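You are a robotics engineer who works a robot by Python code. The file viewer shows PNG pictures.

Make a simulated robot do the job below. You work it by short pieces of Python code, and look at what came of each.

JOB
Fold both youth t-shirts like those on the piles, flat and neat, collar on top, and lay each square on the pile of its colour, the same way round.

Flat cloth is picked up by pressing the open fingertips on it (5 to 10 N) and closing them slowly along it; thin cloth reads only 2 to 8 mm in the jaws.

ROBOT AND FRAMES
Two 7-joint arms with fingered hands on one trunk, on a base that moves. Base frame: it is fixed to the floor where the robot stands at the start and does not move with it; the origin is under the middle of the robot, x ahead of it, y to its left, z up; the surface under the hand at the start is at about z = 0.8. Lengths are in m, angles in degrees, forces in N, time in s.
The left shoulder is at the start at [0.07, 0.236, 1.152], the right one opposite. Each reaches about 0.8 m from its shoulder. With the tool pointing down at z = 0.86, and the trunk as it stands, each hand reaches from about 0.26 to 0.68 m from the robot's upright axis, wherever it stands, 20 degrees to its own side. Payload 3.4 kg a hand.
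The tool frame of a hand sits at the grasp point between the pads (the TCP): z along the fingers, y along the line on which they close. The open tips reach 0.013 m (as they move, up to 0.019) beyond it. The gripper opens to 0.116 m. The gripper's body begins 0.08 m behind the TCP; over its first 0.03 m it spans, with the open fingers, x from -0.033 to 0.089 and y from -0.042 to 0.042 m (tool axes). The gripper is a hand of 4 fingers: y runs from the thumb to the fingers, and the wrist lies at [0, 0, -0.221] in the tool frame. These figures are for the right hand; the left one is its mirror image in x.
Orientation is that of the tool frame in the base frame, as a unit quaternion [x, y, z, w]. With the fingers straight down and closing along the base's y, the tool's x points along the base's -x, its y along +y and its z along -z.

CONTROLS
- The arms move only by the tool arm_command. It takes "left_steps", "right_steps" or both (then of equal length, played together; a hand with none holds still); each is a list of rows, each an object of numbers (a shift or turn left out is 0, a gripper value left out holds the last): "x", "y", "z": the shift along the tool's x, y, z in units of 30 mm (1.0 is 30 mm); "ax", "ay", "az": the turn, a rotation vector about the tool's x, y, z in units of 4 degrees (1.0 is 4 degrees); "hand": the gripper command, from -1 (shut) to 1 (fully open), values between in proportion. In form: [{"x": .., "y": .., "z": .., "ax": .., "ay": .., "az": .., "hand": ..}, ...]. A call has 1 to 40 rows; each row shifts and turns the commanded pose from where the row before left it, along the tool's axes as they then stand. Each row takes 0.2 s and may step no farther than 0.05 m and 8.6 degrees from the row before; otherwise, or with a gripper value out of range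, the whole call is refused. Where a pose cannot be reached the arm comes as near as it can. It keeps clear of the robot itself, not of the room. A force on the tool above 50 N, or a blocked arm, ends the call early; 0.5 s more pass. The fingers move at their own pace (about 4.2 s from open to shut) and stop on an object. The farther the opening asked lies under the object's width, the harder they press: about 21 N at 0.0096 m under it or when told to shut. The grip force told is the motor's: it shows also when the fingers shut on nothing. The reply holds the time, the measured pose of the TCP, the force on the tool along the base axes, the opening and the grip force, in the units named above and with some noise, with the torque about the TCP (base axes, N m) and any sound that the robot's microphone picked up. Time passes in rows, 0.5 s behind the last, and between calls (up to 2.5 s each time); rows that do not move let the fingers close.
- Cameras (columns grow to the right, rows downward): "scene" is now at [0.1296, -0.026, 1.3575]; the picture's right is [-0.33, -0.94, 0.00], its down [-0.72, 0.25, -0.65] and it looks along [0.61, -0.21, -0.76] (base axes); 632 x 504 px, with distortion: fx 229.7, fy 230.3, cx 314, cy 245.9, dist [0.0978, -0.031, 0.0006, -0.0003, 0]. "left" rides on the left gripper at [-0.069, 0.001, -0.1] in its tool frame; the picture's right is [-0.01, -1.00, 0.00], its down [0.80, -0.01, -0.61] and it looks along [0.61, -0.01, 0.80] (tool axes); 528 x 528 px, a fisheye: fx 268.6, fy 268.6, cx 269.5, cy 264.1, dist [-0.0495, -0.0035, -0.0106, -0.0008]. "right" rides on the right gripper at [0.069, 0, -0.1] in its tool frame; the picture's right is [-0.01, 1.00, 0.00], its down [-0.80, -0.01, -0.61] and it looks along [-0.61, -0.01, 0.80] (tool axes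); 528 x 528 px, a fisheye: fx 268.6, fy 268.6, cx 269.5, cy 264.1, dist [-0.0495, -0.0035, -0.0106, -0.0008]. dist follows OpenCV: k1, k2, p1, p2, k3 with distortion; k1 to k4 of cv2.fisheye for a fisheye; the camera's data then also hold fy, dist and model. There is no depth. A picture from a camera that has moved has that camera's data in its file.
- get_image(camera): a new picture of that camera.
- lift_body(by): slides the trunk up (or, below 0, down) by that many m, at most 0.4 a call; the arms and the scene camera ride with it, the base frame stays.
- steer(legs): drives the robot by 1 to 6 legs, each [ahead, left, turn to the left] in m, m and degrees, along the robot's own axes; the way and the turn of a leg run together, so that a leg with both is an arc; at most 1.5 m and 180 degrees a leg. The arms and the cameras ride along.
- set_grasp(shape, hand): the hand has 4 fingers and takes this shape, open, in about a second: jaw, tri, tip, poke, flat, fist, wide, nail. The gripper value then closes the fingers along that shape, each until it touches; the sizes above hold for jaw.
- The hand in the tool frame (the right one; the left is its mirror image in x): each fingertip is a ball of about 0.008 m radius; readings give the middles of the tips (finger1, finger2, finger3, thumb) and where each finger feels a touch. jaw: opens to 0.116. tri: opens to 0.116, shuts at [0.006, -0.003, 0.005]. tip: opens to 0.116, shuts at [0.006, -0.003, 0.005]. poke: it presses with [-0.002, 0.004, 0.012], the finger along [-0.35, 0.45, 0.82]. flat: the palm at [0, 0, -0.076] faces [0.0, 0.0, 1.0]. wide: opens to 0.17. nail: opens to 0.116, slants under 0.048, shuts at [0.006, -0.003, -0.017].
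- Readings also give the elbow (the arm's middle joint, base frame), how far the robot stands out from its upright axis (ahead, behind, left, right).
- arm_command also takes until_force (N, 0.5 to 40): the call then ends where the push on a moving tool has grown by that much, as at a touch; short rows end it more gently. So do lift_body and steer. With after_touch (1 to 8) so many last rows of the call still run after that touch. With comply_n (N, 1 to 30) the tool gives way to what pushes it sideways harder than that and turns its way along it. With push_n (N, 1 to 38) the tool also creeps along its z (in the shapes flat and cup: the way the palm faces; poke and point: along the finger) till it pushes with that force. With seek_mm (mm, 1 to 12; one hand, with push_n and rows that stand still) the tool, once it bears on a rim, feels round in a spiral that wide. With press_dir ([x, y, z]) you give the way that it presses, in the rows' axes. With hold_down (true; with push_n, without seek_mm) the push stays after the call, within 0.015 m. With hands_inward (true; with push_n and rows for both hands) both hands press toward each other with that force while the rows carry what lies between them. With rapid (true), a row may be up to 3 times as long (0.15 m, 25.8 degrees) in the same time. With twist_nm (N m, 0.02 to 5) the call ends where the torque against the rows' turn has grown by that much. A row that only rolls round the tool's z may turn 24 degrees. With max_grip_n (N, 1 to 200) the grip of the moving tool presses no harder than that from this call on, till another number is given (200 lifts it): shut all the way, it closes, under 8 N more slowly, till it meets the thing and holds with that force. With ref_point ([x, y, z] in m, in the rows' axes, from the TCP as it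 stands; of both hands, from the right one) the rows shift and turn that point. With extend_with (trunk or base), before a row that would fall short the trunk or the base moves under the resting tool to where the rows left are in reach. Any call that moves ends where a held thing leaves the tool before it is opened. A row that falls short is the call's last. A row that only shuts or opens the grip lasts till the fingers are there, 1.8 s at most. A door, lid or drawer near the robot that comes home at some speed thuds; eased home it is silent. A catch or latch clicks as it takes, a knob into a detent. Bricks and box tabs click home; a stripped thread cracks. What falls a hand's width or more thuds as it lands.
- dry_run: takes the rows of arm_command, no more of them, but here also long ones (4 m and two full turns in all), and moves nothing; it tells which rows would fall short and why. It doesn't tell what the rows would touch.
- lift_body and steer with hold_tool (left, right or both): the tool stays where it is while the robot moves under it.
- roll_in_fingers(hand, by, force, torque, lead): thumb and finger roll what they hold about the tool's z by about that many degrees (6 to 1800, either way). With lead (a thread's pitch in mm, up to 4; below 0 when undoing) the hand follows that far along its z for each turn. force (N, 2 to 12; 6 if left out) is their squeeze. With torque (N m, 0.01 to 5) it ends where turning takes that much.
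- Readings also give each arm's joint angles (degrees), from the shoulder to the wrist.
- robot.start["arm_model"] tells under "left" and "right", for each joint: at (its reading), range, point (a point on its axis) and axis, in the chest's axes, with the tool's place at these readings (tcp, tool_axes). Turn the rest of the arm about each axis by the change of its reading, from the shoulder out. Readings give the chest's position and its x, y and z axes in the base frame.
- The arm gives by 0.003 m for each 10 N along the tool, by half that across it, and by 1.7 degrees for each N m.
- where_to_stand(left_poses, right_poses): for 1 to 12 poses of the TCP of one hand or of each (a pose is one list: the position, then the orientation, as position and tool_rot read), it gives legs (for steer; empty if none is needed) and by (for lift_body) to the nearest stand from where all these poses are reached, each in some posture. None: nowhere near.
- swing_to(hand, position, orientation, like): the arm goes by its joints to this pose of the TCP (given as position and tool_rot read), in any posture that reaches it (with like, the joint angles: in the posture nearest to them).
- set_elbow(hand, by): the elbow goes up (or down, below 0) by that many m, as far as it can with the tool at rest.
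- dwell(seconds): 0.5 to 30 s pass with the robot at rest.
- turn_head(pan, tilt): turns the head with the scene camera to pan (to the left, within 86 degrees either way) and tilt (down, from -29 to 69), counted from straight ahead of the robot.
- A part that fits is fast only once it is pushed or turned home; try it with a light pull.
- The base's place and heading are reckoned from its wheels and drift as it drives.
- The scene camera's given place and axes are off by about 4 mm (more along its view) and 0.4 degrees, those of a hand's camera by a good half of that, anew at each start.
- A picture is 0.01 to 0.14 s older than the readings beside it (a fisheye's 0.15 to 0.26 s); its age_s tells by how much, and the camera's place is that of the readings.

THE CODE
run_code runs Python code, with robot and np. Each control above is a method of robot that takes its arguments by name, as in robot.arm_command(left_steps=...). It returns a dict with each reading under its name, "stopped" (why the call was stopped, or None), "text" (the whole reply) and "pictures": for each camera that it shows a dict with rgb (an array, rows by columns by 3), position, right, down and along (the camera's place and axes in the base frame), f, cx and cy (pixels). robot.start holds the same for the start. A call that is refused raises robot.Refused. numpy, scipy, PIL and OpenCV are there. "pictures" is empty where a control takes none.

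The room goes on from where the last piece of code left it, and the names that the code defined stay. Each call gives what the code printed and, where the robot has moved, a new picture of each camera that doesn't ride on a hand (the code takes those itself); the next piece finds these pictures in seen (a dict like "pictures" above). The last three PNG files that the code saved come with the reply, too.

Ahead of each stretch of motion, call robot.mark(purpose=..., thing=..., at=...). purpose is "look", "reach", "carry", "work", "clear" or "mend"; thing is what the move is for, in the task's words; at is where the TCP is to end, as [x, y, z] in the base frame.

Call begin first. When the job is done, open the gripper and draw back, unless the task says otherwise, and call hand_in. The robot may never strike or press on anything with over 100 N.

Request:
begin()

```text
The code runs in /workdir/runs/start0.
t: 0.0
left_position: [0.5082, 0.2574, 1.0716]
left_tool_rot: [-0.001, 1.0, -0.001, -0.001]
left_contact_force: [0.0, 0.0, 0.0]
left_ft_torque: [0.0, 0.0, 0.0]
left_gripper_width: 0.1158
left_grip_force: 0.1
left_shape: jaw
left_fingertips: [[-0.0189, 0.0663, 0.0057], [0.0191, 0.0657, 0.0052], [0.0183, -0.0657, 0.005], [-0.0187, -0.0647, 0.0053]]
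left_joint angles: [119.1, 47.9, -105.3, 87.2, -71.2, 97.5, -51.9]
left_elbow: [0.252, 0.42, 1.245]
right_position: [0.4534, -0.1527, 1.0602]
right_tool_rot: [0.001, 1.0, -0.001, 0.001]
right_contact_force: [0.0, 0.0, 0.0]
right_ft_torque: [0.0, 0.0, 0.0]
right_gripper_width: 0.1158
right_grip_force: 0.1
right_shape: jaw
right_fingertips: [[0.0188, 0.0655, 0.0054], [-0.0193, 0.0664, 0.0057], [-0.0192, -0.0662, 0.0045], [0.0193, -0.0664, 0.0047]]
right_joint angles: [123.1, 40.7, -107.1, 101.6, -65.1, 90.4, 147.3]
right_elbow: [0.263, -0.394, 1.268]
trunk travel left (down, up): [-0.659, 0.281]
robot x, y, heading: [-0.0024, -0.0025, -0.1]
stands out: [0.6, 0.26, 0.49, 0.46]
chest position: [0.0034, 0.0003, 1.1524]
chest axes: [[1.0, 0.0, -0.0029], [0.0, 1.0, -0.0003], [0.0029, 0.0003, 1.0]]
head pan, tilt: [-19.2, 49.4]
at 0 s; pictures: scene
```

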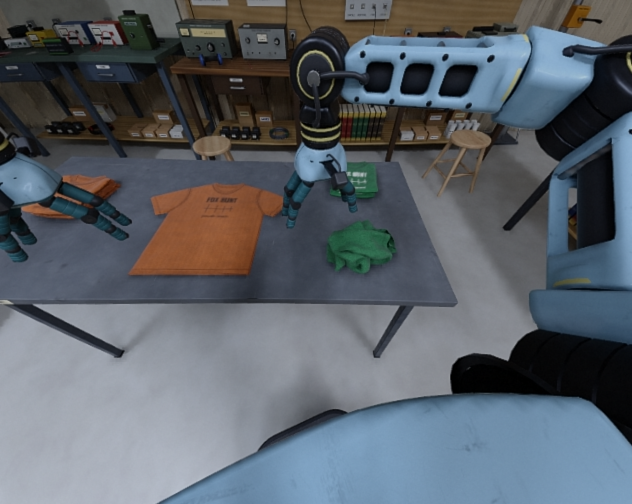

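```python
import cv2, os, json
from PIL import Image
print(robot.start.keys())
p=robot.start['pictures']['scene']
print({k:v for k,v in p.items() if k!='rgb'})
print(robot.start['arm_model'])
print(robot.start['text'])
def save(name,rgb,s=1,crop=None):
    im=Image.fromarray(np.asarray(rgb).astype(np.uint8))
    if crop: im=im.crop(crop)
    if s!=1: im=im.resize((int(im.width*s),int(im.height*s)),Image.LANCZOS)
    im.save(name)
l=robot.get_image(camera='left'); r=robot.get_image(camera='right')
print(l.keys(), l['text'])
L=l['pictures']['left'];R=r['pictures']['right']
print({k:v for k,v in L.items() if k!='rgb'})
save('s.png',p['rgb'],3,(0,120,480,330))
save('l.png',L['rgb'],2);save('r.png',R['rgb'],2)
```

```text
dict_keys(['stopped', 'text', 't', 'left_position', 'left_tool_rot', 'left_contact_force', 'left_ft_torque', 'left_gripper_width', 'left_grip_force', 'left_shape', 'left_fingertips', 'left_joint angles', 'left_elbow', 'right_position', 'right_tool_rot', 'right_contact_force', 'right_ft_torque', 'right_gripper_width', 'right_grip_force', 'right_shape', 'right_fingertips', 'right_joint angles', 'right_elbow', 'trunk travel left (down, up)', 'robot x, y, heading', 'stands out', 'chest position', 'chest axes', 'head pan, tilt', 'pictures', 'arm_model'])
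{'position': array([ 0.1296, -0.026 ,  1.3575]), 'right': array([-0.3291, -0.9443,  0.0012]), 'down': array([-0.7191,  0.2497, -0.6485]), 'along': array([ 0.6121, -0.2143, -0.7612]), 'f': 229.7, 'cx': 314.0, 'cy': 245.9, 'fy': 230.3, 'dist': array([ 0.0978, -0.031 ,  0.0006, -0.0003,  0.    ]), 'model': 'radial', 'age_s': 0.077}
{'left': {'at': [119.09, 47.88, -105.3, 87.18, -71.15, 97.5, -51.93], 'range': [[-66.0, 170.0], [-23.0, 147.0], [-147.0, 147.0], [2.0, 144.0], [-164.0, 164.0], [-115.0, 115.0], [-172.0, 172.0]], 'point': [[0.0666, 0.1689, 0.0003], [0.0666, 0.2358, 0.0004], [0.1146, 0.2966, 0.0273], [0.2482, 0.4201, 0.0935], [0.3398, 0.383, 0.1159], [0.501, 0.2572, 0.1438], [0.5012, 0.2571, 0.0888]], 'axis': [[0.0, -1.0, -0.0003], [-0.4888, -0.0002, 0.8724], [-0.5851, -0.7416, -0.328], [0.3007, 0.1772, -0.9371], [-0.7809, 0.6098, -0.1353], [0.6152, 0.7883, 0.0017], [-0.0048, 0.0016, 1.0]], 'slides': [False, False, False, False, False, False, False], 'tcp': [0.502, 0.2568, -0.0776], 'tool_axes': [[-1.0, -0.0017, -0.0048], [-0.0017, 1.0, -0.0016], [0.0048, -0.0016, -1.0]]}, 'right': {'at': [123.09, 40.74, -107.14, 101.61, -65.12, 90.4, 147.32], 'range': [[-66.0, 170.0], [-23.0, 147.0], [-147.0, 147.0], [2.0, 144.0], [-164.0, 164.0], [-115.0, 115.0], [-172.0, 172.0]], 'point': [[0.0666, -0.1695, 0.0002], [0.0666, -0.2364, 0.0002], [0.1186, -0.29, 0.0343], [0.2595, -0.3942, 0.1166], [0.3338, -0.3267, 0.1298], [0.4456, -0.1532, 0.1319], [0.446, -0.1532, 0.0769]], 'axis': [[0.0, -1.0, -0.0003], [0.5484, 0.0002, -0.8362], [0.6336, -0.6527, 0.4153], [-0.3632, 0.223, 0.9046], [0.5416, 0.8405, 0.0103], [-0.8405, 0.5417, -0.006], [0.0068, -0.0004, -1.0]], 'slides': [False, False, False, False, False, False, False], 'tcp': [0.4471, -0.1533, -0.0895], 'tool_axes': [[-1.0, 0.002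, -0.0068], [0.002, 1.0, -0.0004], [0.0068, -0.0004, -1.0]]}}
t: 0.0
left_position: [0.5082, 0.2574, 1.0716]
left_tool_rot: [-0.001, 1.0, -0.001, -0.001]
left_contact_force: [0.0, 0.0, 0.0]
left_ft_torque: [0.0, 0.0, 0.0]
left_gripper_width: 0.1158
left_grip_force: 0.1
left_shape: jaw
left_fingertips: [[-0.0189, 0.0663, 0.0057], [0.0191, 0.0657, 0.0052], [0.0183, -0.0657, 0.005], [-0.0187, -0.0647, 0.0053]]
left_joint angles: [119.1, 47.9, -105.3, 87.2, -71.2, 97.5, -51.9]
left_elbow: [0.252, 0.42, 1.245]
right_position: [0.4534, -0.1527, 1.0602]
right_tool_rot: [0.001, 1.0, -0.001, 0.001]
right_contact_force: [0.0, 0.0, 0.0]
right_ft_torque: [0.0, 0.0, 0.0]
right_gripper_width: 0.1158
right_grip_force: 0.1
right_shape: jaw
right_fingertips: [[0.0188, 0.0655, 0.0054], [-0.0193, 0.0664, 0.0057], [-0.0192, -0.0662, 0.0045], [0.0193, -0.0664, 0.0047]]
right_joint angles: [123.1, 40.7, -107.1, 101.6, -65.1, 90.4, 147.3]
right_elbow: [0.263, -0.394, 1.268]
trunk travel left (down, up): [-0.659, 0.281]
robot x, y, heading: [-0.0024, -0.0025, -0.1]
stands out: [0.6, 0.26, 0.49, 0.46]
chest position: [0.0034, 0.0003, 1.1524]
chest axes: [[1.0, 0.0, -0.0029], [0.0, 1.0, -0.0003], [0.0029, 0.0003, 1.0]]
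head pan, tilt: [-19.2, 49.4]
dict_keys(['stopped', 'text', 'taken', 'pictures']) taken
{'position': array([0.5778, 0.2578, 1.1712]), 'right': array([ 0.0106, -0.9999,  0.0012]), 'down': array([-0.7953, -0.0077,  0.6062]), 'along': array([-0.6061, -0.0075, -0.7953]), 'f': 268.6, 'cx': 269.5, 'cy': 264.1, 'fy': 268.6, 'dist': array([-0.0495, -0.0035, -0.0106, -0.0008]), 'model': 'fisheye', 'age_s': 0.212}
at 0 s; pictures: s.png, l.png, r.png
```

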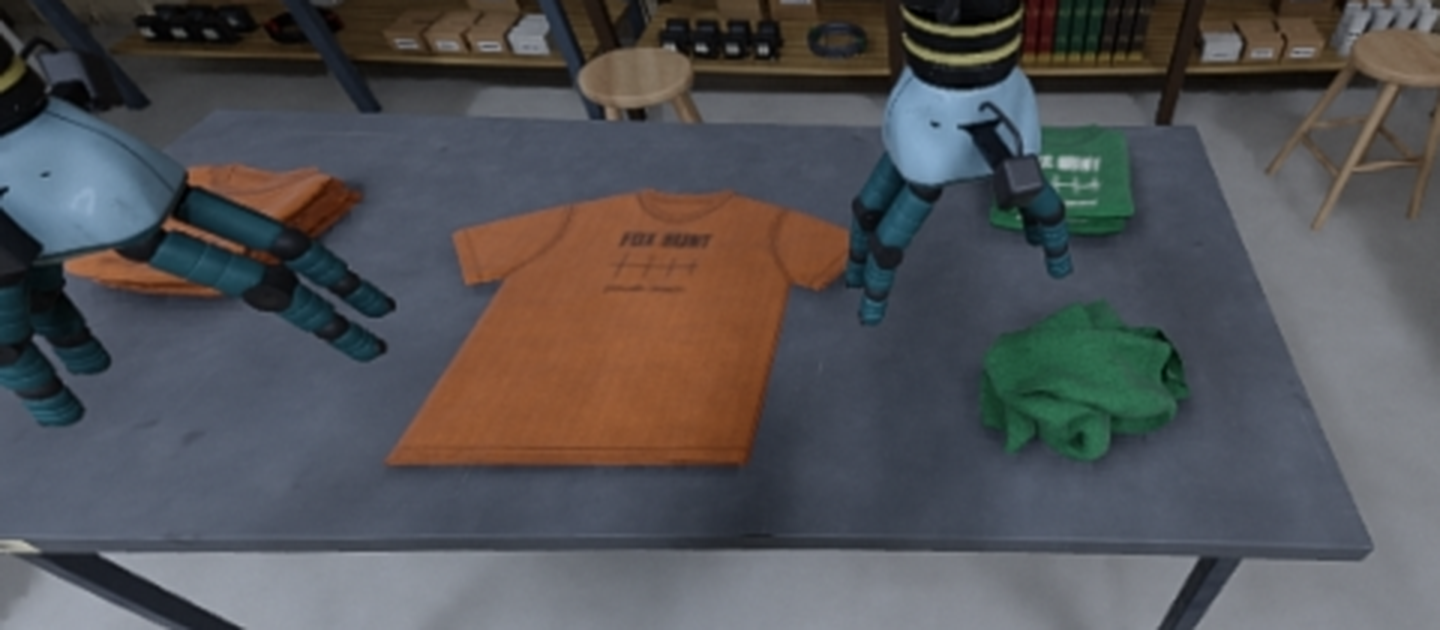

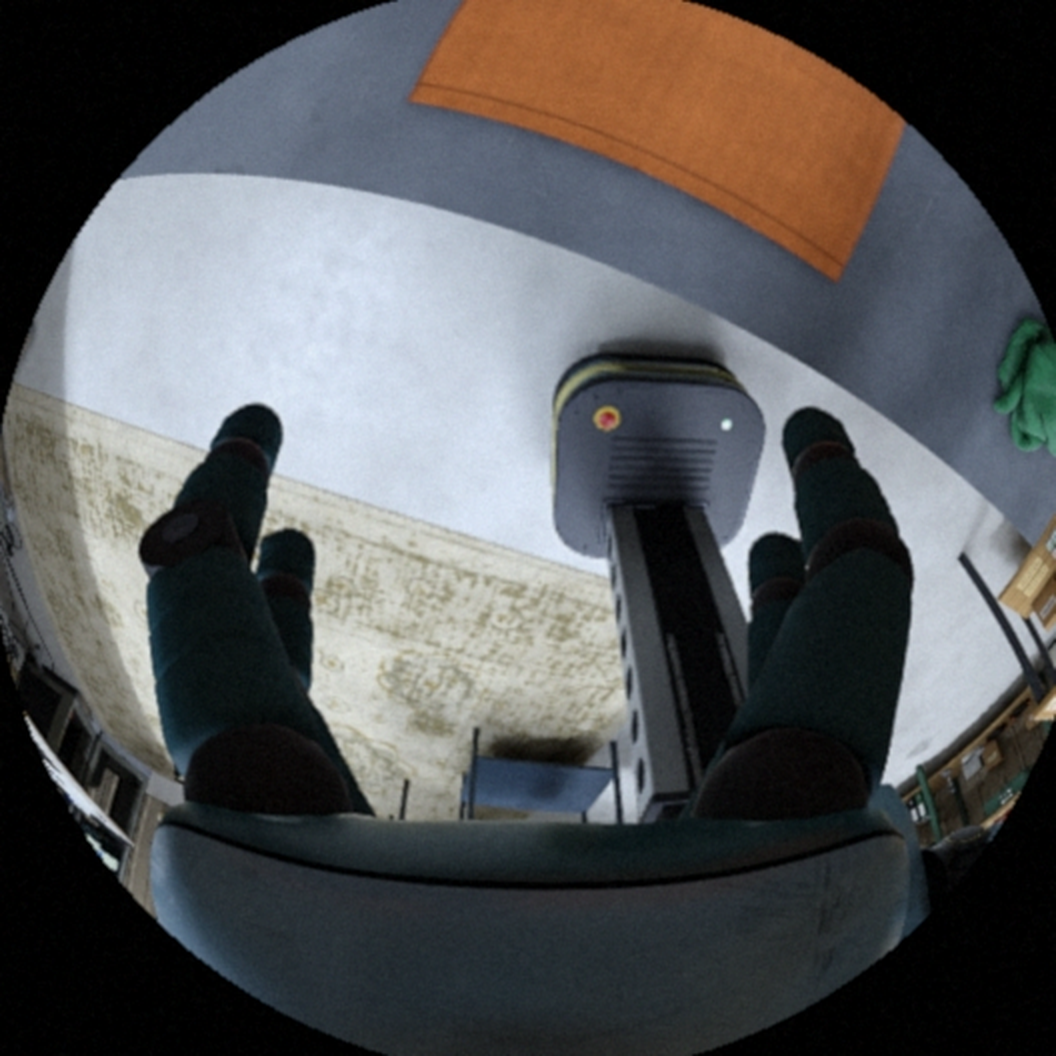

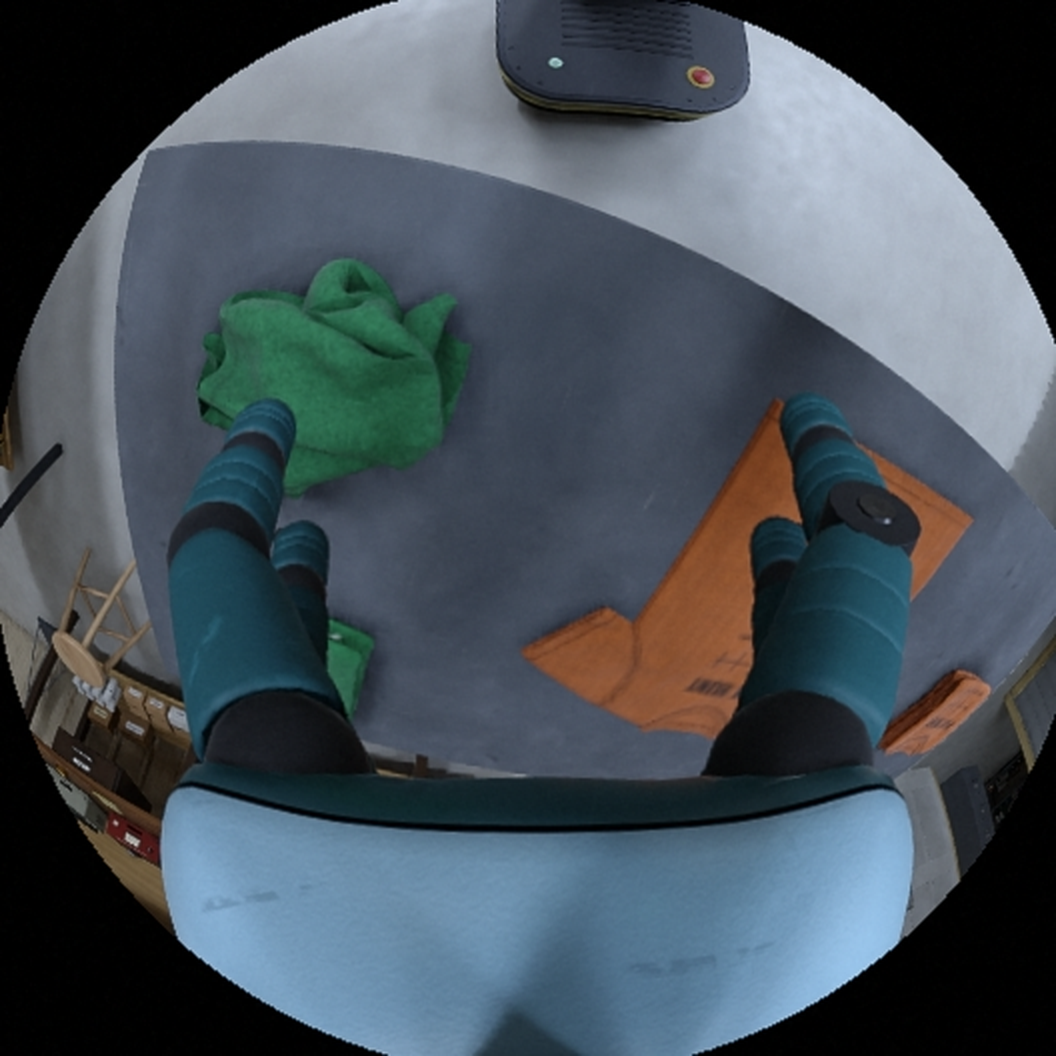

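```python
from scipy.spatial.transform import Rotation as Rot
def proj(c,P):
    P=np.asarray(P,float); d=P-c['position']
    x=d@c['right']; y=d@c['down']; z=d@c['along']
    k=c['dist']
    if c['model']=='fisheye':
        r=np.hypot(x,y)+1e-12; th=np.arctan2(r,z)
        td=th*(1+k[0]*th**2+k[1]*th**4+k[2]*th**6+k[3]*th**8)
        u=c['f']*td*x/r+c['cx']; v=c['fy']*td*y/r+c['cy']
        bad=th>1.25
    else:
        zz=np.where(z>1e-3,z,1e-3); a=x/zz;b=y/zz;r2=a*a+b*b
        f=1+k[0]*r2+k[1]*r2**2+k[4]*r2**3
        u=c['f']*(a*f+2*k[2]*a*b+k[3]*(r2+2*a*a))+c['cx']; v=c['fy']*(b*f+k[2]*(r2+2*b*b)+2*k[3]*a*b)+c['cy']
        bad=(z<1e-3)|(r2>3.2)
    u=np.where(bad,-100,u); v=np.where(bad,-100,v)
    return np.stack([u,v],-1)
def ray(c,u,v):
    K=np.array([[c['f'],0,c['cx']],[0,c['fy'],c['cy']],[0,0,1]])
    pt=np.array([[[u,v]]],float)
    if c['model']=='fisheye':
        a,b=(u-c['cx'])/c['f'],(v-c['cy'])/c['fy']; td=np.hypot(a,b); th=td;k=c['dist']
        for i in range(50): th=td/(1+k[0]*th**2+k[1]*th**4+k[2]*th**6+k[3]*th**8)
        d=np.array([np.sin(th)*a/td,np.sin(th)*b/td,np.cos(th)])
    else:
        a,b=cv2.undistortPointsIter(pt,K,np.array(c['dist']),None,None,(3,100,1e-9))[0,0]; d=np.array([a,b,1])
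    d=d[0]*c['right']+d[1]*c['down']+d[2]*c['along']
    return d/np.linalg.norm(d)
def hit(c,u,v,z=0.8):
    d=ray(c,u,v); return c['position']+d*(z-c['position'][2])/d[2]
def tri(obs):
    A=np.zeros((3,3));b=np.zeros(3)
    for c,u,v in obs:
        d=ray(c,u,v);M=np.eye(3)-np.outer(d,d);A+=M;b+=M@c['position']
    X=np.linalg.solve(A,b)
    return X,[np.round(proj(c,X)-[u,v],1) for c,u,v in obs]
S0=p;L0=L;R0=R
print('corner hemR',tri([(S0,745/3,120+464/3),(L0,839/2,281/2),(R0,777/2,400/2)]))
print('corner hemL',tri([(S0,387/3,120+464/3),(L0,411/2,100/2),(R0,973/2,520/2)]))
print('table corner',tri([(S0,1372/3,120+545/3),(R0,148/2,151/2)]))
for n,(u,v) in dict(nr=(1372,545),nl=(0,538),fl=(213,112),fr=(1196,126)).items(): print(n,hit(S0,u/3,120+v/3))
```

```text
corner hemR (array([0.53543647, 0.02952011, 0.80397652]), [array([-0.1, -0.1]), array([-0.2,  0.3]), array([-0.4,  0.1])])
corner hemL (array([0.65133566, 0.3399763 , 0.80030624]), [array([-2.8, -0.5]), array([ 2.2, -0.3]), array([-0.9, -1.1])])
table corner (array([ 0.2759549 , -0.45752114,  0.81332165]), [array([-0.3,  0.2]), array([-0.5,  0.3])])
nr [ 0.27980554 -0.46930902  0.8       ]
nl [0.67069725 0.61469426 0.8       ]
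fl [1.3901158  0.63670391 0.8       ]
fr [ 0.9188567  -0.70371458  0.8       ]
at 0 s; pictures: none, as the robot has not moved
```

```python
A=np.radians(-19.8); U=np.array([np.cos(A),np.sin(A),0]);V=np.array([-np.sin(A),np.cos(A),0]);Z=np.array([0,0,1.])
def B(u,v,z=0.8): return u*U+v*V+z*Z
def T(P): P=np.asarray(P);return np.array([P@U,P@V,P[2]])
def top(c,ur,vr,z=0.8,res=0.001,grid=0.05,name=None,gain=1.0):
    us=np.arange(ur[1],ur[0],-res);vs=np.arange(vr[1],vr[0],-res)
    P=us[:,None,None]*U+vs[None,:,None]*V+z*Z
    m=proj(c,P).astype(np.float32)
    im=cv2.remap(np.ascontiguousarray(c['rgb']).astype(np.uint8),m[...,0],m[...,1],cv2.INTER_CUBIC)
    im=np.clip(im*gain,0,255).astype(np.uint8)
    if grid:
        o=im.copy()
        for g in np.arange(np.ceil(ur[0]/grid),ur[1]/grid)*grid:
            y=int(round((ur[1]-g)/res));cv2.line(o,(0,y),(o.shape[1],y),(255,255,255),1)
        for g in np.arange(np.ceil(vr[0]/grid),vr[1]/grid)*grid:
            x=int(round((vr[1]-g)/res));cv2.line(o,(x,0),(x,o.shape[0]),(255,255,255),1)
        im=cv2.addWeighted(im,0.8,o,0.2,0)
        for g in np.arange(np.ceil(ur[0]/grid),ur[1]/grid)*grid:
            y=int(round((ur[1]-g)/res));cv2.putText(im,'%.2f'%g,(2,y-2),0,0.4,(255,255,0),1)
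        for g in np.arange(np.ceil(vr[0]/grid),vr[1]/grid)*grid:
            x=int(round((vr[1]-g)/res));cv2.putText(im,'%.2f'%g,(x-14,12),0,0.38,(255,255,0),1)
    if name: Image.fromarray(im).save(name)
    return im
top(S0,(0.35,1.2),(-0.45,1.15),name='t1.png');top(R0,(0.35,1.2),(-0.45,1.15),name='t2.png');
print(T(robot.start['left_position']),T(robot.start['right_position']))
```

```text
[0.39096447 0.41432932 1.0716    ] [0.47832062 0.00991128 1.0602    ]
at 0 s; pictures: t1.png, t2.png
```

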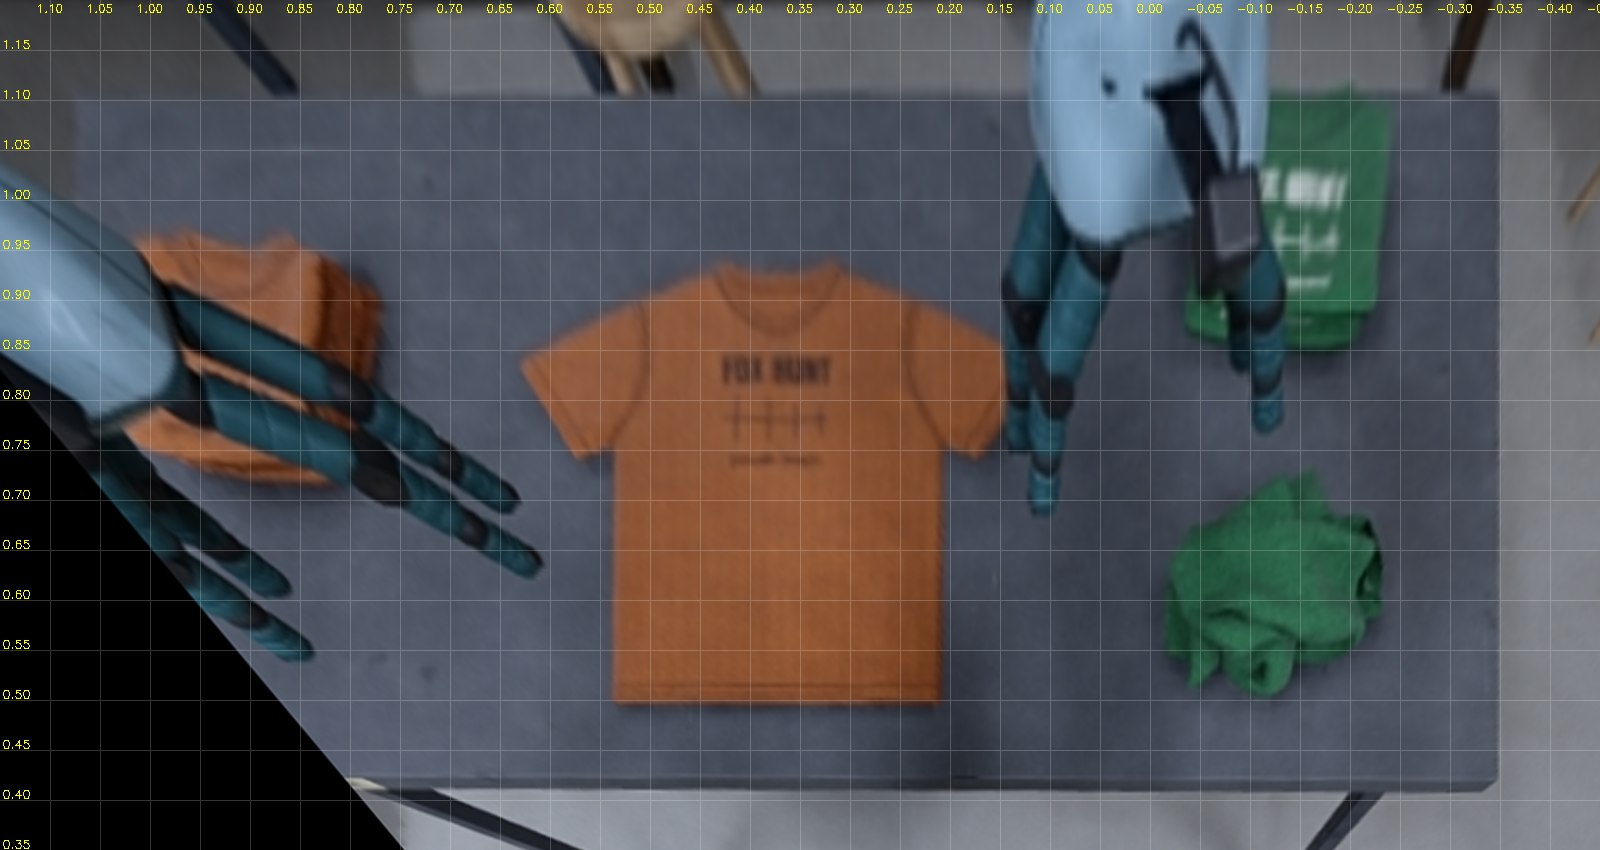

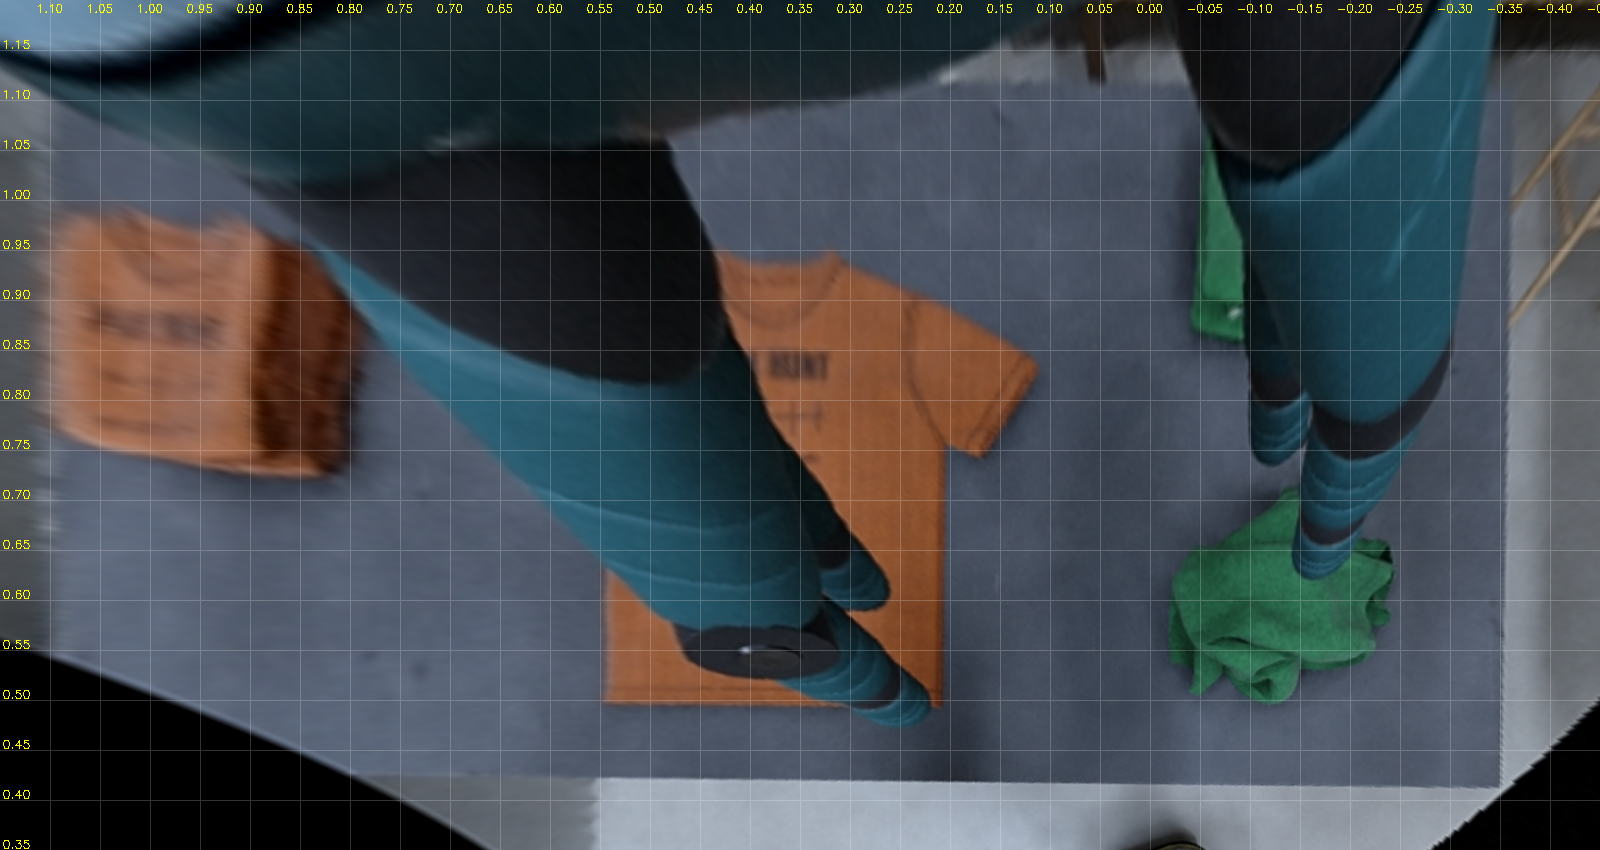

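```python
print('button',tri([(L0,607/2,418/2),(R0,701/2,76/2)]))
print('led',tri([(L0,726/2,424/2),(R0,555/2,63/2)]))
zb=tri([(L0,607/2,418/2),(R0,701/2,76/2)])[0][2]
print('col',hit(L0,610/2,505/2,zb),hit(L0,705/2,505/2,zb),'front',hit(L0,660/2,378/2,zb),hit(L0,660/2,355/2,zb-0.1))
# table legs on floor
for uv in [(377,356),(119,355)]: print('leg',T(hit(S0,*uv,0)))
for uv in [(405,307),(20,306)]: print('legtop',T(hit(S0,*uv,0.7)))
save('a.png',S0['rgb'],2)
save('b.png',L0['rgb'],3,(230,150,450,430))
save('c.png',R0['rgb'],5,(90,110,260,260))
print([m for m in dir(robot) if not m.startswith('_')])
```

```text
button (array([0.13943269, 0.12128359, 0.24452312]), [array([ 0.2, -0.4]), array([ 0.2, -0.3])])
led (array([ 0.14105891, -0.12227038,  0.24611312]), [array([ 0.4, -0.7]), array([ 0.4, -0.7])])
col [-0.06526112  0.09953324  0.24452312] [-0.06131271 -0.11219666  0.24452312] front [0.22608384 0.02709554 0.24452312] [0.23935294 0.00747104 0.14452312]
leg [ 0.50967468 -0.31989704  0.        ]
leg [0.51926902 1.05438827 0.        ]
legtop [ 0.45236314 -0.25294605  0.7       ]
legtop [0.45457432 0.87124267 0.7       ]
['Refused', 'start']
at 0 s; pictures: a.png, b.png, c.png
```

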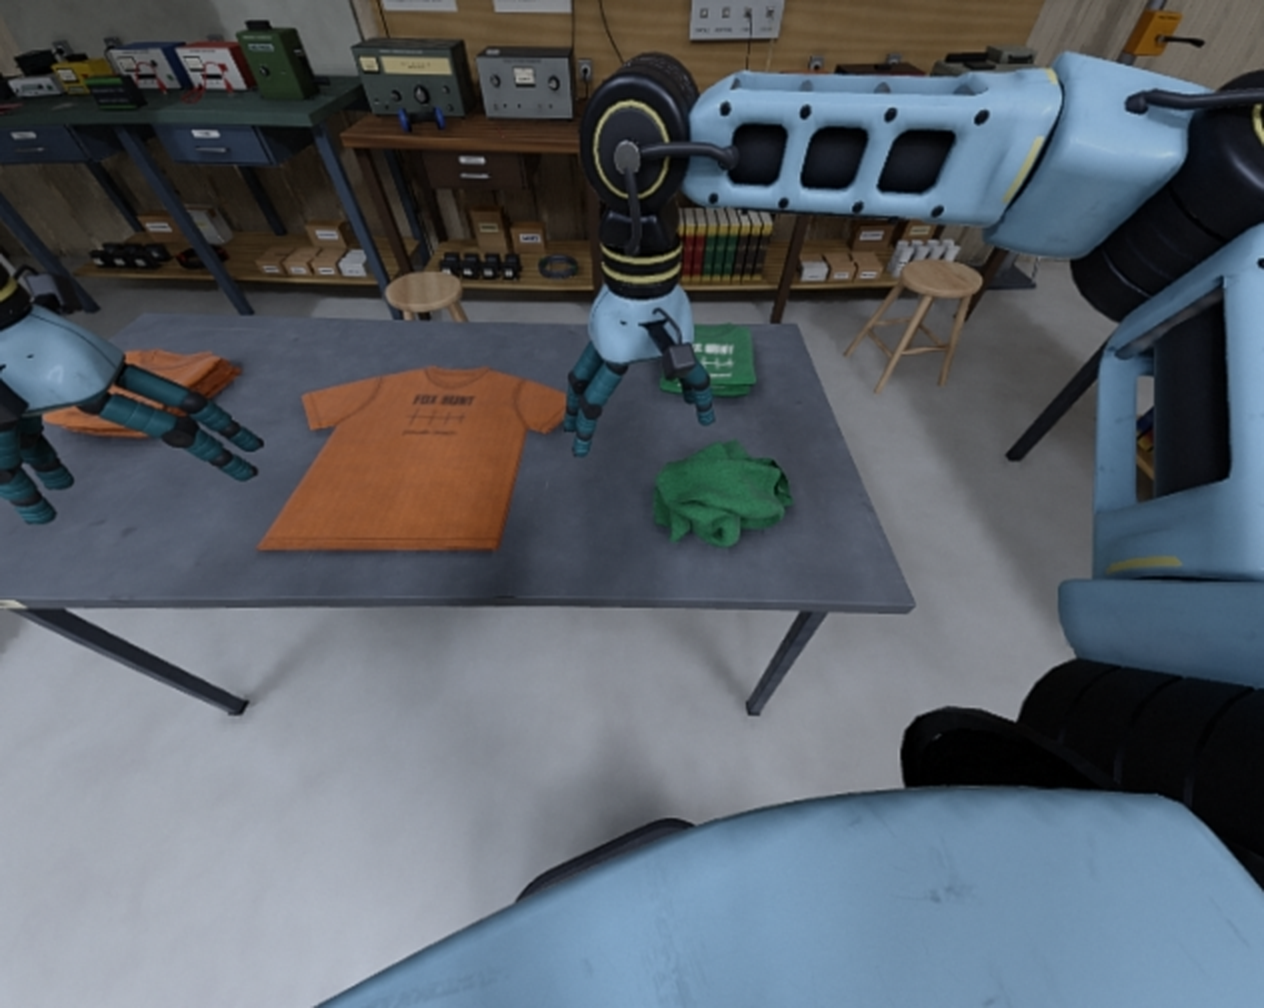

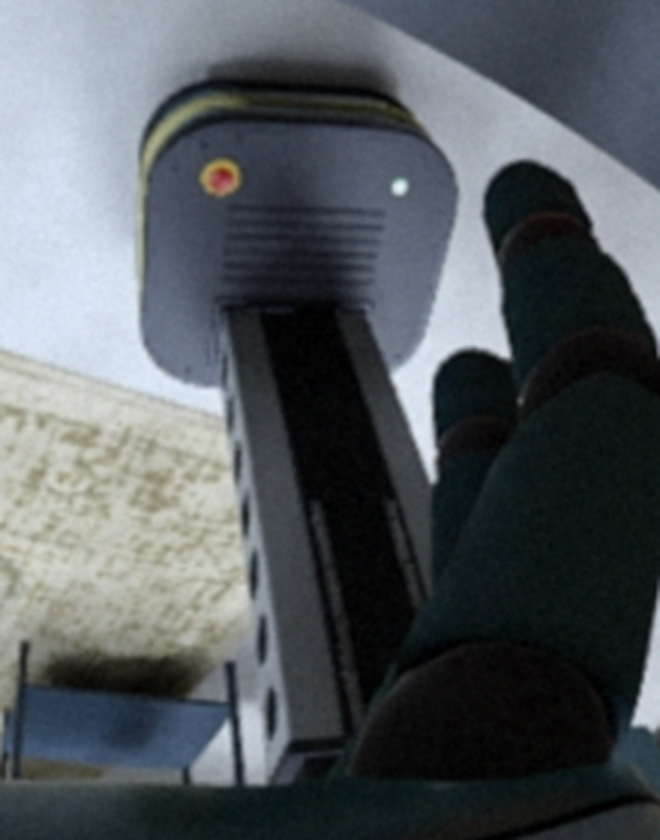

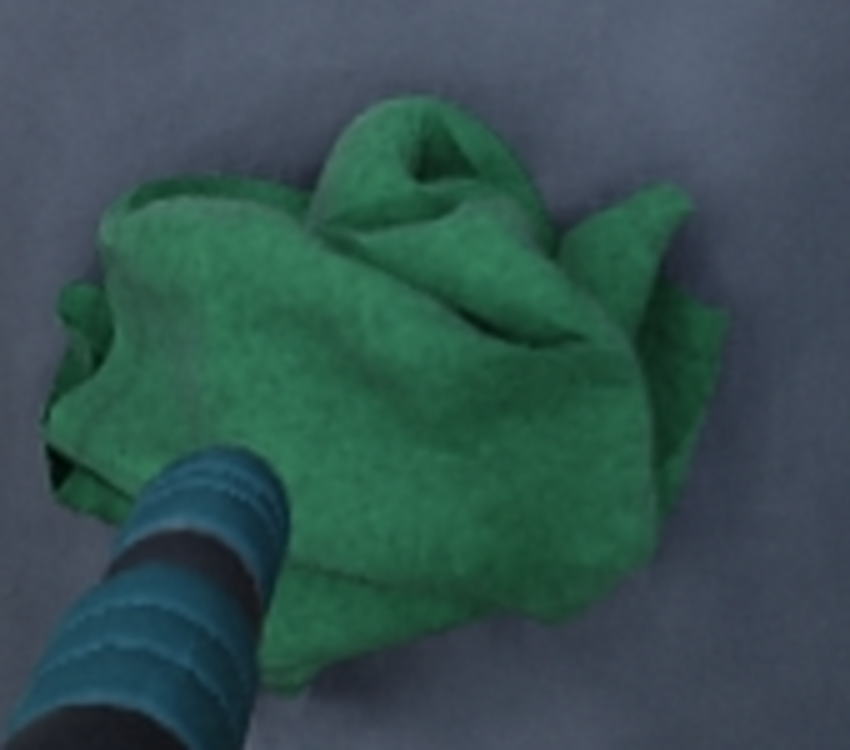

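```python
from scipy.spatial.transform import Slerp
from scipy.optimize import least_squares
ST=dict(robot.start); LOG=[]
def upd(r,show=True):
    for k,v in r.items():
        if k not in('pictures','text'): ST[k]=v
    LOG.append(r.get('text'))
    if show: brief(r)
    return r
def pose(h): return np.array(ST[h+'_position'],float),Rot.from_quat(ST[h+'_tool_rot'])
def brief(r=None):
    s='t=%.1f stop=%s '%(ST['t'],ST.get('stopped'))
    for h in('left','right'):
        P,R_=pose(h)
        s+='\n %s T=%s zdir=%s ydir=%s w=%.4f g=%.1f F=%s q=%s'%(h[0],np.round(T(P),4),np.round(T(R_.as_matrix()[:,2]),2),np.round(T(R_.as_matrix()[:,1]),2),ST[h+'_gripper_width'],ST[h+'_grip_force'],np.round(T(ST[h+'_contact_force']),1),np.round(ST[h+'_joint angles']).astype(int))
    b=ST['robot x, y, heading'];s+='\n base T=%s hd=%.1f chestz=%.3f'%(np.round(T([b[0],b[1],0])[:2],3),b[2]-np.degrees(A),ST['chest position'][2])
    if r is not None:
        for ln in r['text'].split('\n'):
            k=ln.split(':')[0]
            if k not in robot.start: s+='\n  >'+ln
    print(s)
def ori(yaw,tilt=0,tdir=0):
    # fingers down; tool y along table azimuth yaw (deg from U to V); then fingers leaned by tilt toward azimuth tdir
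    a=np.radians(yaw);y=np.cos(a)*U+np.sin(a)*V;z=-Z;x=np.cross(y,z)
    R_=Rot.from_matrix(np.stack([x,y,z],1))
    d=np.cos(np.radians(tdir))*U+np.sin(np.radians(tdir))*V
    return Rot.from_rotvec(np.cross(-Z,d)*np.radians(tilt))*R_
def hv(w): return float(np.clip(w/0.116*2-1,-1,1))
def rows_from(P,R_,pts):
    out=[]
    for q in pts:
        P2,R2=q[0],q[1]
        d=R_.inv().apply(P2-P)/0.03; w=np.degrees((R_.inv()*R2).as_rotvec())/4
        row=dict(x=float(d[0]),y=float(d[1]),z=float(d[2]),ax=float(w[0]),ay=float(w[1]),az=float(w[2]))
        if len(q)>2 and q[2] is not None: row['hand']=hv(q[2])
        out.append(row);P,R_=P2,R2
    return out
from scipy.interpolate import PchipInterpolator
def sample(keys,n,ease=True,ts=None):
    # keys: list of (P,R); smooth path with n rows
    Ps=np.array([k[0] for k in keys]);Rs=Rot.concatenate([k[1] for k in keys])
    if ts is None:
        d=[max(np.linalg.norm(Ps[i+1]-Ps[i]),(Rs[i].inv()*Rs[i+1]).magnitude()*0.2,1e-4) for i in range(len(keys)-1)]
        ts=np.r_[0,np.cumsum(d)]
    ts=np.array(ts,float)/ts[-1]
    s=np.arange(1,n+1)/n
    if ease: s=0.5*s+0.5*(3*s**2-2*s**3)
    s=np.clip(s,0,1)
    f=PchipInterpolator(ts,Ps);sl=Slerp(ts,Rs)
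    return [(f(x),sl(x)) for x in s]
def build(left=None,right=None,n=None,wl=None,wr=None,step=0.035,ease=True,ts=None):
    ks={h:[pose(h)]+list(k) for h,k in(('left',left),('right',right)) if k is not None}
    if n is None:
        n=1
        while True:
            ok=True
            for h,k in ks.items():
                rw=rows_from(*pose(h),sample(k,n,ease,ts))
                if max(np.hypot(np.hypot(r['x'],r['y']),r['z']) for r in rw)*0.03>step or max(np.linalg.norm([r['ax'],r['ay'],r['az']]) for r in rw)*4>8.3: ok=False
            if ok:break
            n+=1
    out={}
    for h,k in ks.items():
        rw=rows_from(*pose(h),sample(k,n,ease,ts)); w=wl if h=='left' else wr
        if w is not None: rw[0]['hand']=hv(w)
        out[h+'_steps']=rw
    return out
def go(left=None,right=None,n=None,wl=None,wr=None,step=0.035,ease=True,ts=None,show=True,**kw):
    b=build(left,right,n,wl,wr,step,ease,ts)
    return upd(robot.arm_command(**b,**kw),show)
def dry(left=None,right=None,**kw):
    b=build(left,right,**kw); r=robot.dry_run(**b); print(len(list(b.values())[0]),'rows:',r['text']); return r
AM=robot.start['arm_model']
def fk(h,q):
    m=AM[h];Rm=np.eye(3);t=np.zeros(3);pts=[]
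    for i in range(7):
        p_=np.array(m['point'][i]);pts.append(Rm@p_+t)
        Ri=Rot.from_rotvec(np.array(m['axis'][i])/np.linalg.norm(m['axis'][i])*np.radians(q[i]-m['at'][i])).as_matrix()
        t=Rm@(p_-Ri@p_)+t;Rm=Rm@Ri
    return Rm@np.array(m['tcp'])+t,Rm@np.array(m['tool_axes']).T,pts
def ik(h,P,R_,stand,q0=None):
    # stand=(u,v,heading rel. table, chest z)
    Rb=Rot.from_rotvec(Z*(A+np.radians(stand[2])));Pc=Rb.inv().apply(P-B(stand[0],stand[1],stand[3]));Rc=(Rb.inv()*R_).as_matrix()
    rg=np.array(AM[h]['range']);q0=np.array(ST[h+'_joint angles'] if q0 is None else q0,float)
    q0=np.clip(q0,rg[:,0]+3,rg[:,1]-3)
    def f(q):
        p_,r_,_=fk(h,q);return np.r_[(p_-Pc)*1000,Rot.from_matrix(r_@Rc.T).as_rotvec()*200,(q-q0)*0.003]
    s=least_squares(f,q0,bounds=(rg[:,0]+2,rg[:,1]-2),max_nfev=80)
    return s.x,np.linalg.norm(s.fun[:6])
for stand in [(0.28,0.372,0,1.152)]:
  for h,sg in(('left',1),('right',-1)):
    q=None
    for u,z,tl in[(0.52,0.9,0),(0.52,0.81,0),(0.53,0.95,10),(0.55,1.1,30),(0.55,1.27,55),(0.6,1.2,45),(0.75,1.0,25),(0.9,0.85,8),(0.93,0.815,8),(0.93,0.815,0)]:
        q,e=ik(h,B(u,0.372+sg*0.14,z),ori(180,tl,0),stand,q);print(h,u,z,tl,np.round(q),round(e,1))
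```

```text
left 0.52 0.9 0 [ 146.   16. -145.  142.  -57.   38.   78.] 29.0
left 0.52 0.81 0 [ 117.   25. -145.  142. -106.   45.  110.] 8.4
left 0.53 0.95 10 [ 168.    4. -145.  142.  -28.   35.   58.] 46.4
left 0.55 1.1 30 [ 168.   44. -112.  142.  -52.   78.   85.] 35.8
left 0.55 1.27 55 [168.  53. -84. 138. -62.  96.  87.] 0.0
left 0.6 1.2 45 [157.  54. -93. 142. -70.  90.  87.] 0.0
left 0.75 1.0 25 [ 125.   45. -117.  123.  -95.   69.   77.] 0.0
left 0.9 0.85 8 [  91.   17. -112.   55.  -81.   67.   38.] 0.0
left 0.93 0.815 8 [  83.    5. -110.   29.  -79.   67.   25.] 0.0
left 0.93 0.815 0 [  80.   -4. -111.   11.  -72.   74.   15.] 15.3
right 0.52 0.9 0 [ 136.   28. -137.  142.  -70.   51.   87.] 28.9
right 0.52 0.81 0 [ 118.   25. -145.  142. -106.   45.  111.] 8.3
right 0.53 0.95 10 [ 162.   12. -141.  142.  -42.   41.   71.] 46.2
right 0.55 1.1 30 [ 168.   43. -112.  142.  -52.   77.   85.] 35.6
right 0.55 1.27 55 [168.  53. -84. 138. -62.  96.  87.] 0.0
right 0.6 1.2 45 [157.  54. -93. 142. -70.  90.  87.] 0.0
right 0.75 1.0 25 [ 125.   44. -117.  123.  -95.   69.   78.] 0.0
right 0.9 0.85 8 [  91.   17. -112.   55.  -81.   67.   38.] 0.0
right 0.93 0.815 8 [  83.    5. -110.   29.  -79.   67.   25.] 0.0
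right 0.93 0.815 0 [  81.   -4. -112.   11.  -71.   74.   15.] 15.3
at 0 s; pictures: none, as the robot has not moved
```

```python
def stand():
    b=ST['robot x, y, heading'];t=T([b[0],b[1],0]);return t[0],t[1],b[2]-np.degrees(A),ST['chest position'][2]
def leg_to(u,v,hd):
    b=ST['robot x, y, heading'];th0=np.radians(b[2]);d=B(u,v)[:2]-np.array(b[:2])
    c,s=np.cos(th0),np.sin(th0);d=np.array([c*d[0]+s*d[1],-s*d[0]+c*d[1]]);th=A+np.radians(hd)-th0
    if abs(th)>1e-4:
        Vm=np.array([[np.sin(th),-(1-np.cos(th))],[1-np.cos(th),np.sin(th)]])/th;d=np.linalg.solve(Vm,d)
    return [float(d[0]),float(d[1]),float(np.degrees(th))]
def drive(u,v,hd,**kw): return upd(robot.steer(legs=[leg_to(u,v,hd)],**kw))
def mark(purpose,thing,at): robot.mark(purpose=purpose,thing=thing,at=[float(x) for x in at])
def cam(n): return robot.get_image(camera=n)['pictures'][n]
d=ray(L0,336,398);print('carriage bottom',L0['position']+d*(-0.06-L0['position'][0])/d[0])
print(leg_to(0.20,0.372,0))
mark('reach','orange t-shirt',B(0.525,0.372+0.135,0.82))
r=drive(0.20,0.372,0)
r=upd(robot.turn_head(pan=0,tilt=58))
S1=cam('scene');print(T(S1['position']))
top(S1,(0.35,1.2),(-0.45,1.15),name='t1.png');
```

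```text
carriage bottom [-0.06        0.07990067  0.8993    ]
[0.2639196239343554, 0.33683629549144, -19.700000000000003]
t=3.1 stop=None 
 l T=[0.7102 0.6355 1.0708] zdir=[-0. -0. -1.] ydir=[-0.01  1.   -0.  ] w=0.1158 g=0.1 F=[ 0.3 -0.1 -0.1] q=[ 119   48 -105   87  -71   98  -52]
 r T=[0.6575 0.2252 1.0599] zdir=[-0. -0. -1.] ydir=[-0.  1. -0.] w=0.1158 g=0.1 F=[-0.3 -0.7  0.8] q=[ 123   41 -107  102  -65   90  147]
 base T=[0.204 0.375] hd=0.3 chestz=1.152
t=4.3 stop=None 
 l T=[0.7097 0.6351 1.0714] zdir=[-0. -0. -1.] ydir=[-0.01  1.   -0.  ] w=0.1158 g=0.1 F=[ 0.3 -0.3 -0.1] q=[ 119   48 -105   87  -71   98  -52]
 r T=[0.6569 0.2247 1.0601] zdir=[ 0. -0. -1.] ydir=[-0.  1. -0.] w=0.1158 g=0.1 F=[0.5 0.1 0.8] q=[ 123   41 -107  102  -65   90  147]
 base T=[0.204 0.375] hd=0.3 chestz=1.152
[0.32729349 0.37567642 1.3466    ]
at 4 s; pictures: scene, t1.png
```

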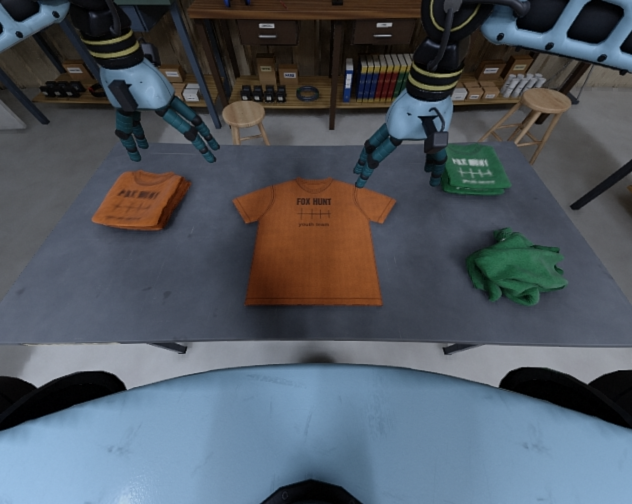

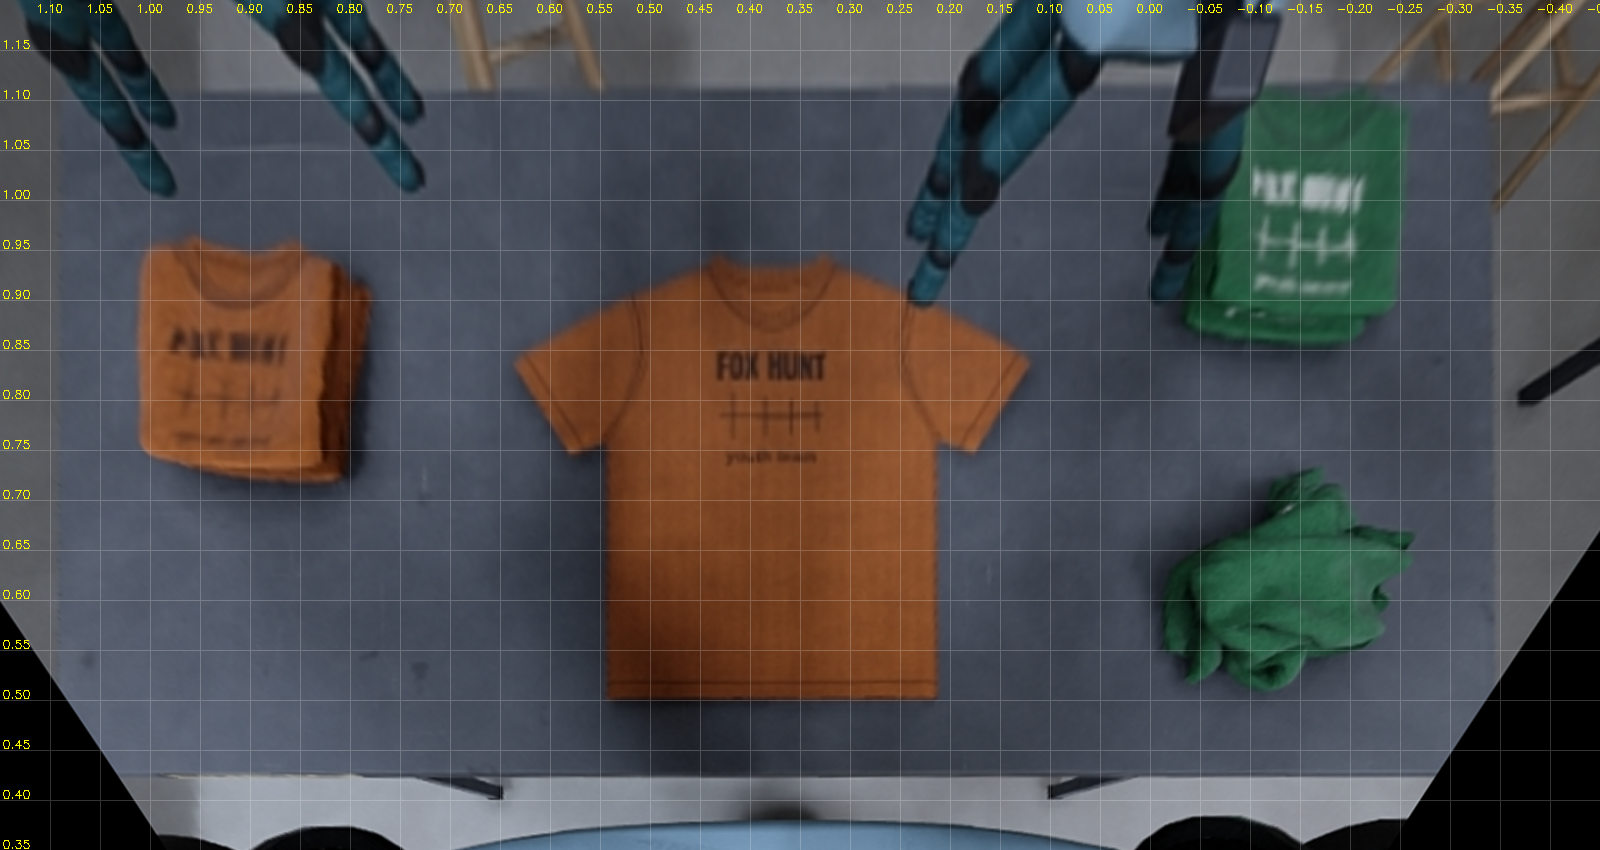

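```python
def avg(n,k=8):
    cs=[cam(n) for i in range(k)];c=dict(cs[-1]);c['rgb']=np.mean([x['rgb'] for x in cs],0).round().astype(np.uint8)
    for key in('position','right','down','along'): c[key]=np.mean([x[key] for x in cs],0)
    return c
S1=avg('scene');L1=avg('left',3);R1=avg('right',3)
a=top(S1,(0.65,1.0),(0.70,1.05),z=0.835,res=0.0006);b=top(S1,(0.78,1.13),(-0.3,0.05),z=0.835,res=0.0006)
Image.fromarray(np.hstack([a,b[:a.shape[0]]])).save('t1.png')
a=Image.fromarray(S1['rgb']).crop((80,160,200,240)).resize((840,560),Image.BICUBIC);b=Image.fromarray(S1['rgb']).crop((420,130,540,210)).resize((840,560),Image.BICUBIC)
Image.fromarray(np.hstack([a,b])).save('t2.png')
Image.fromarray(np.hstack([L1['rgb'],R1['rgb']])).resize((1584,792),Image.LANCZOS).save('t3.png')
```

```text
at 4 s; pictures: t1.png, t2.png, t3.png
```

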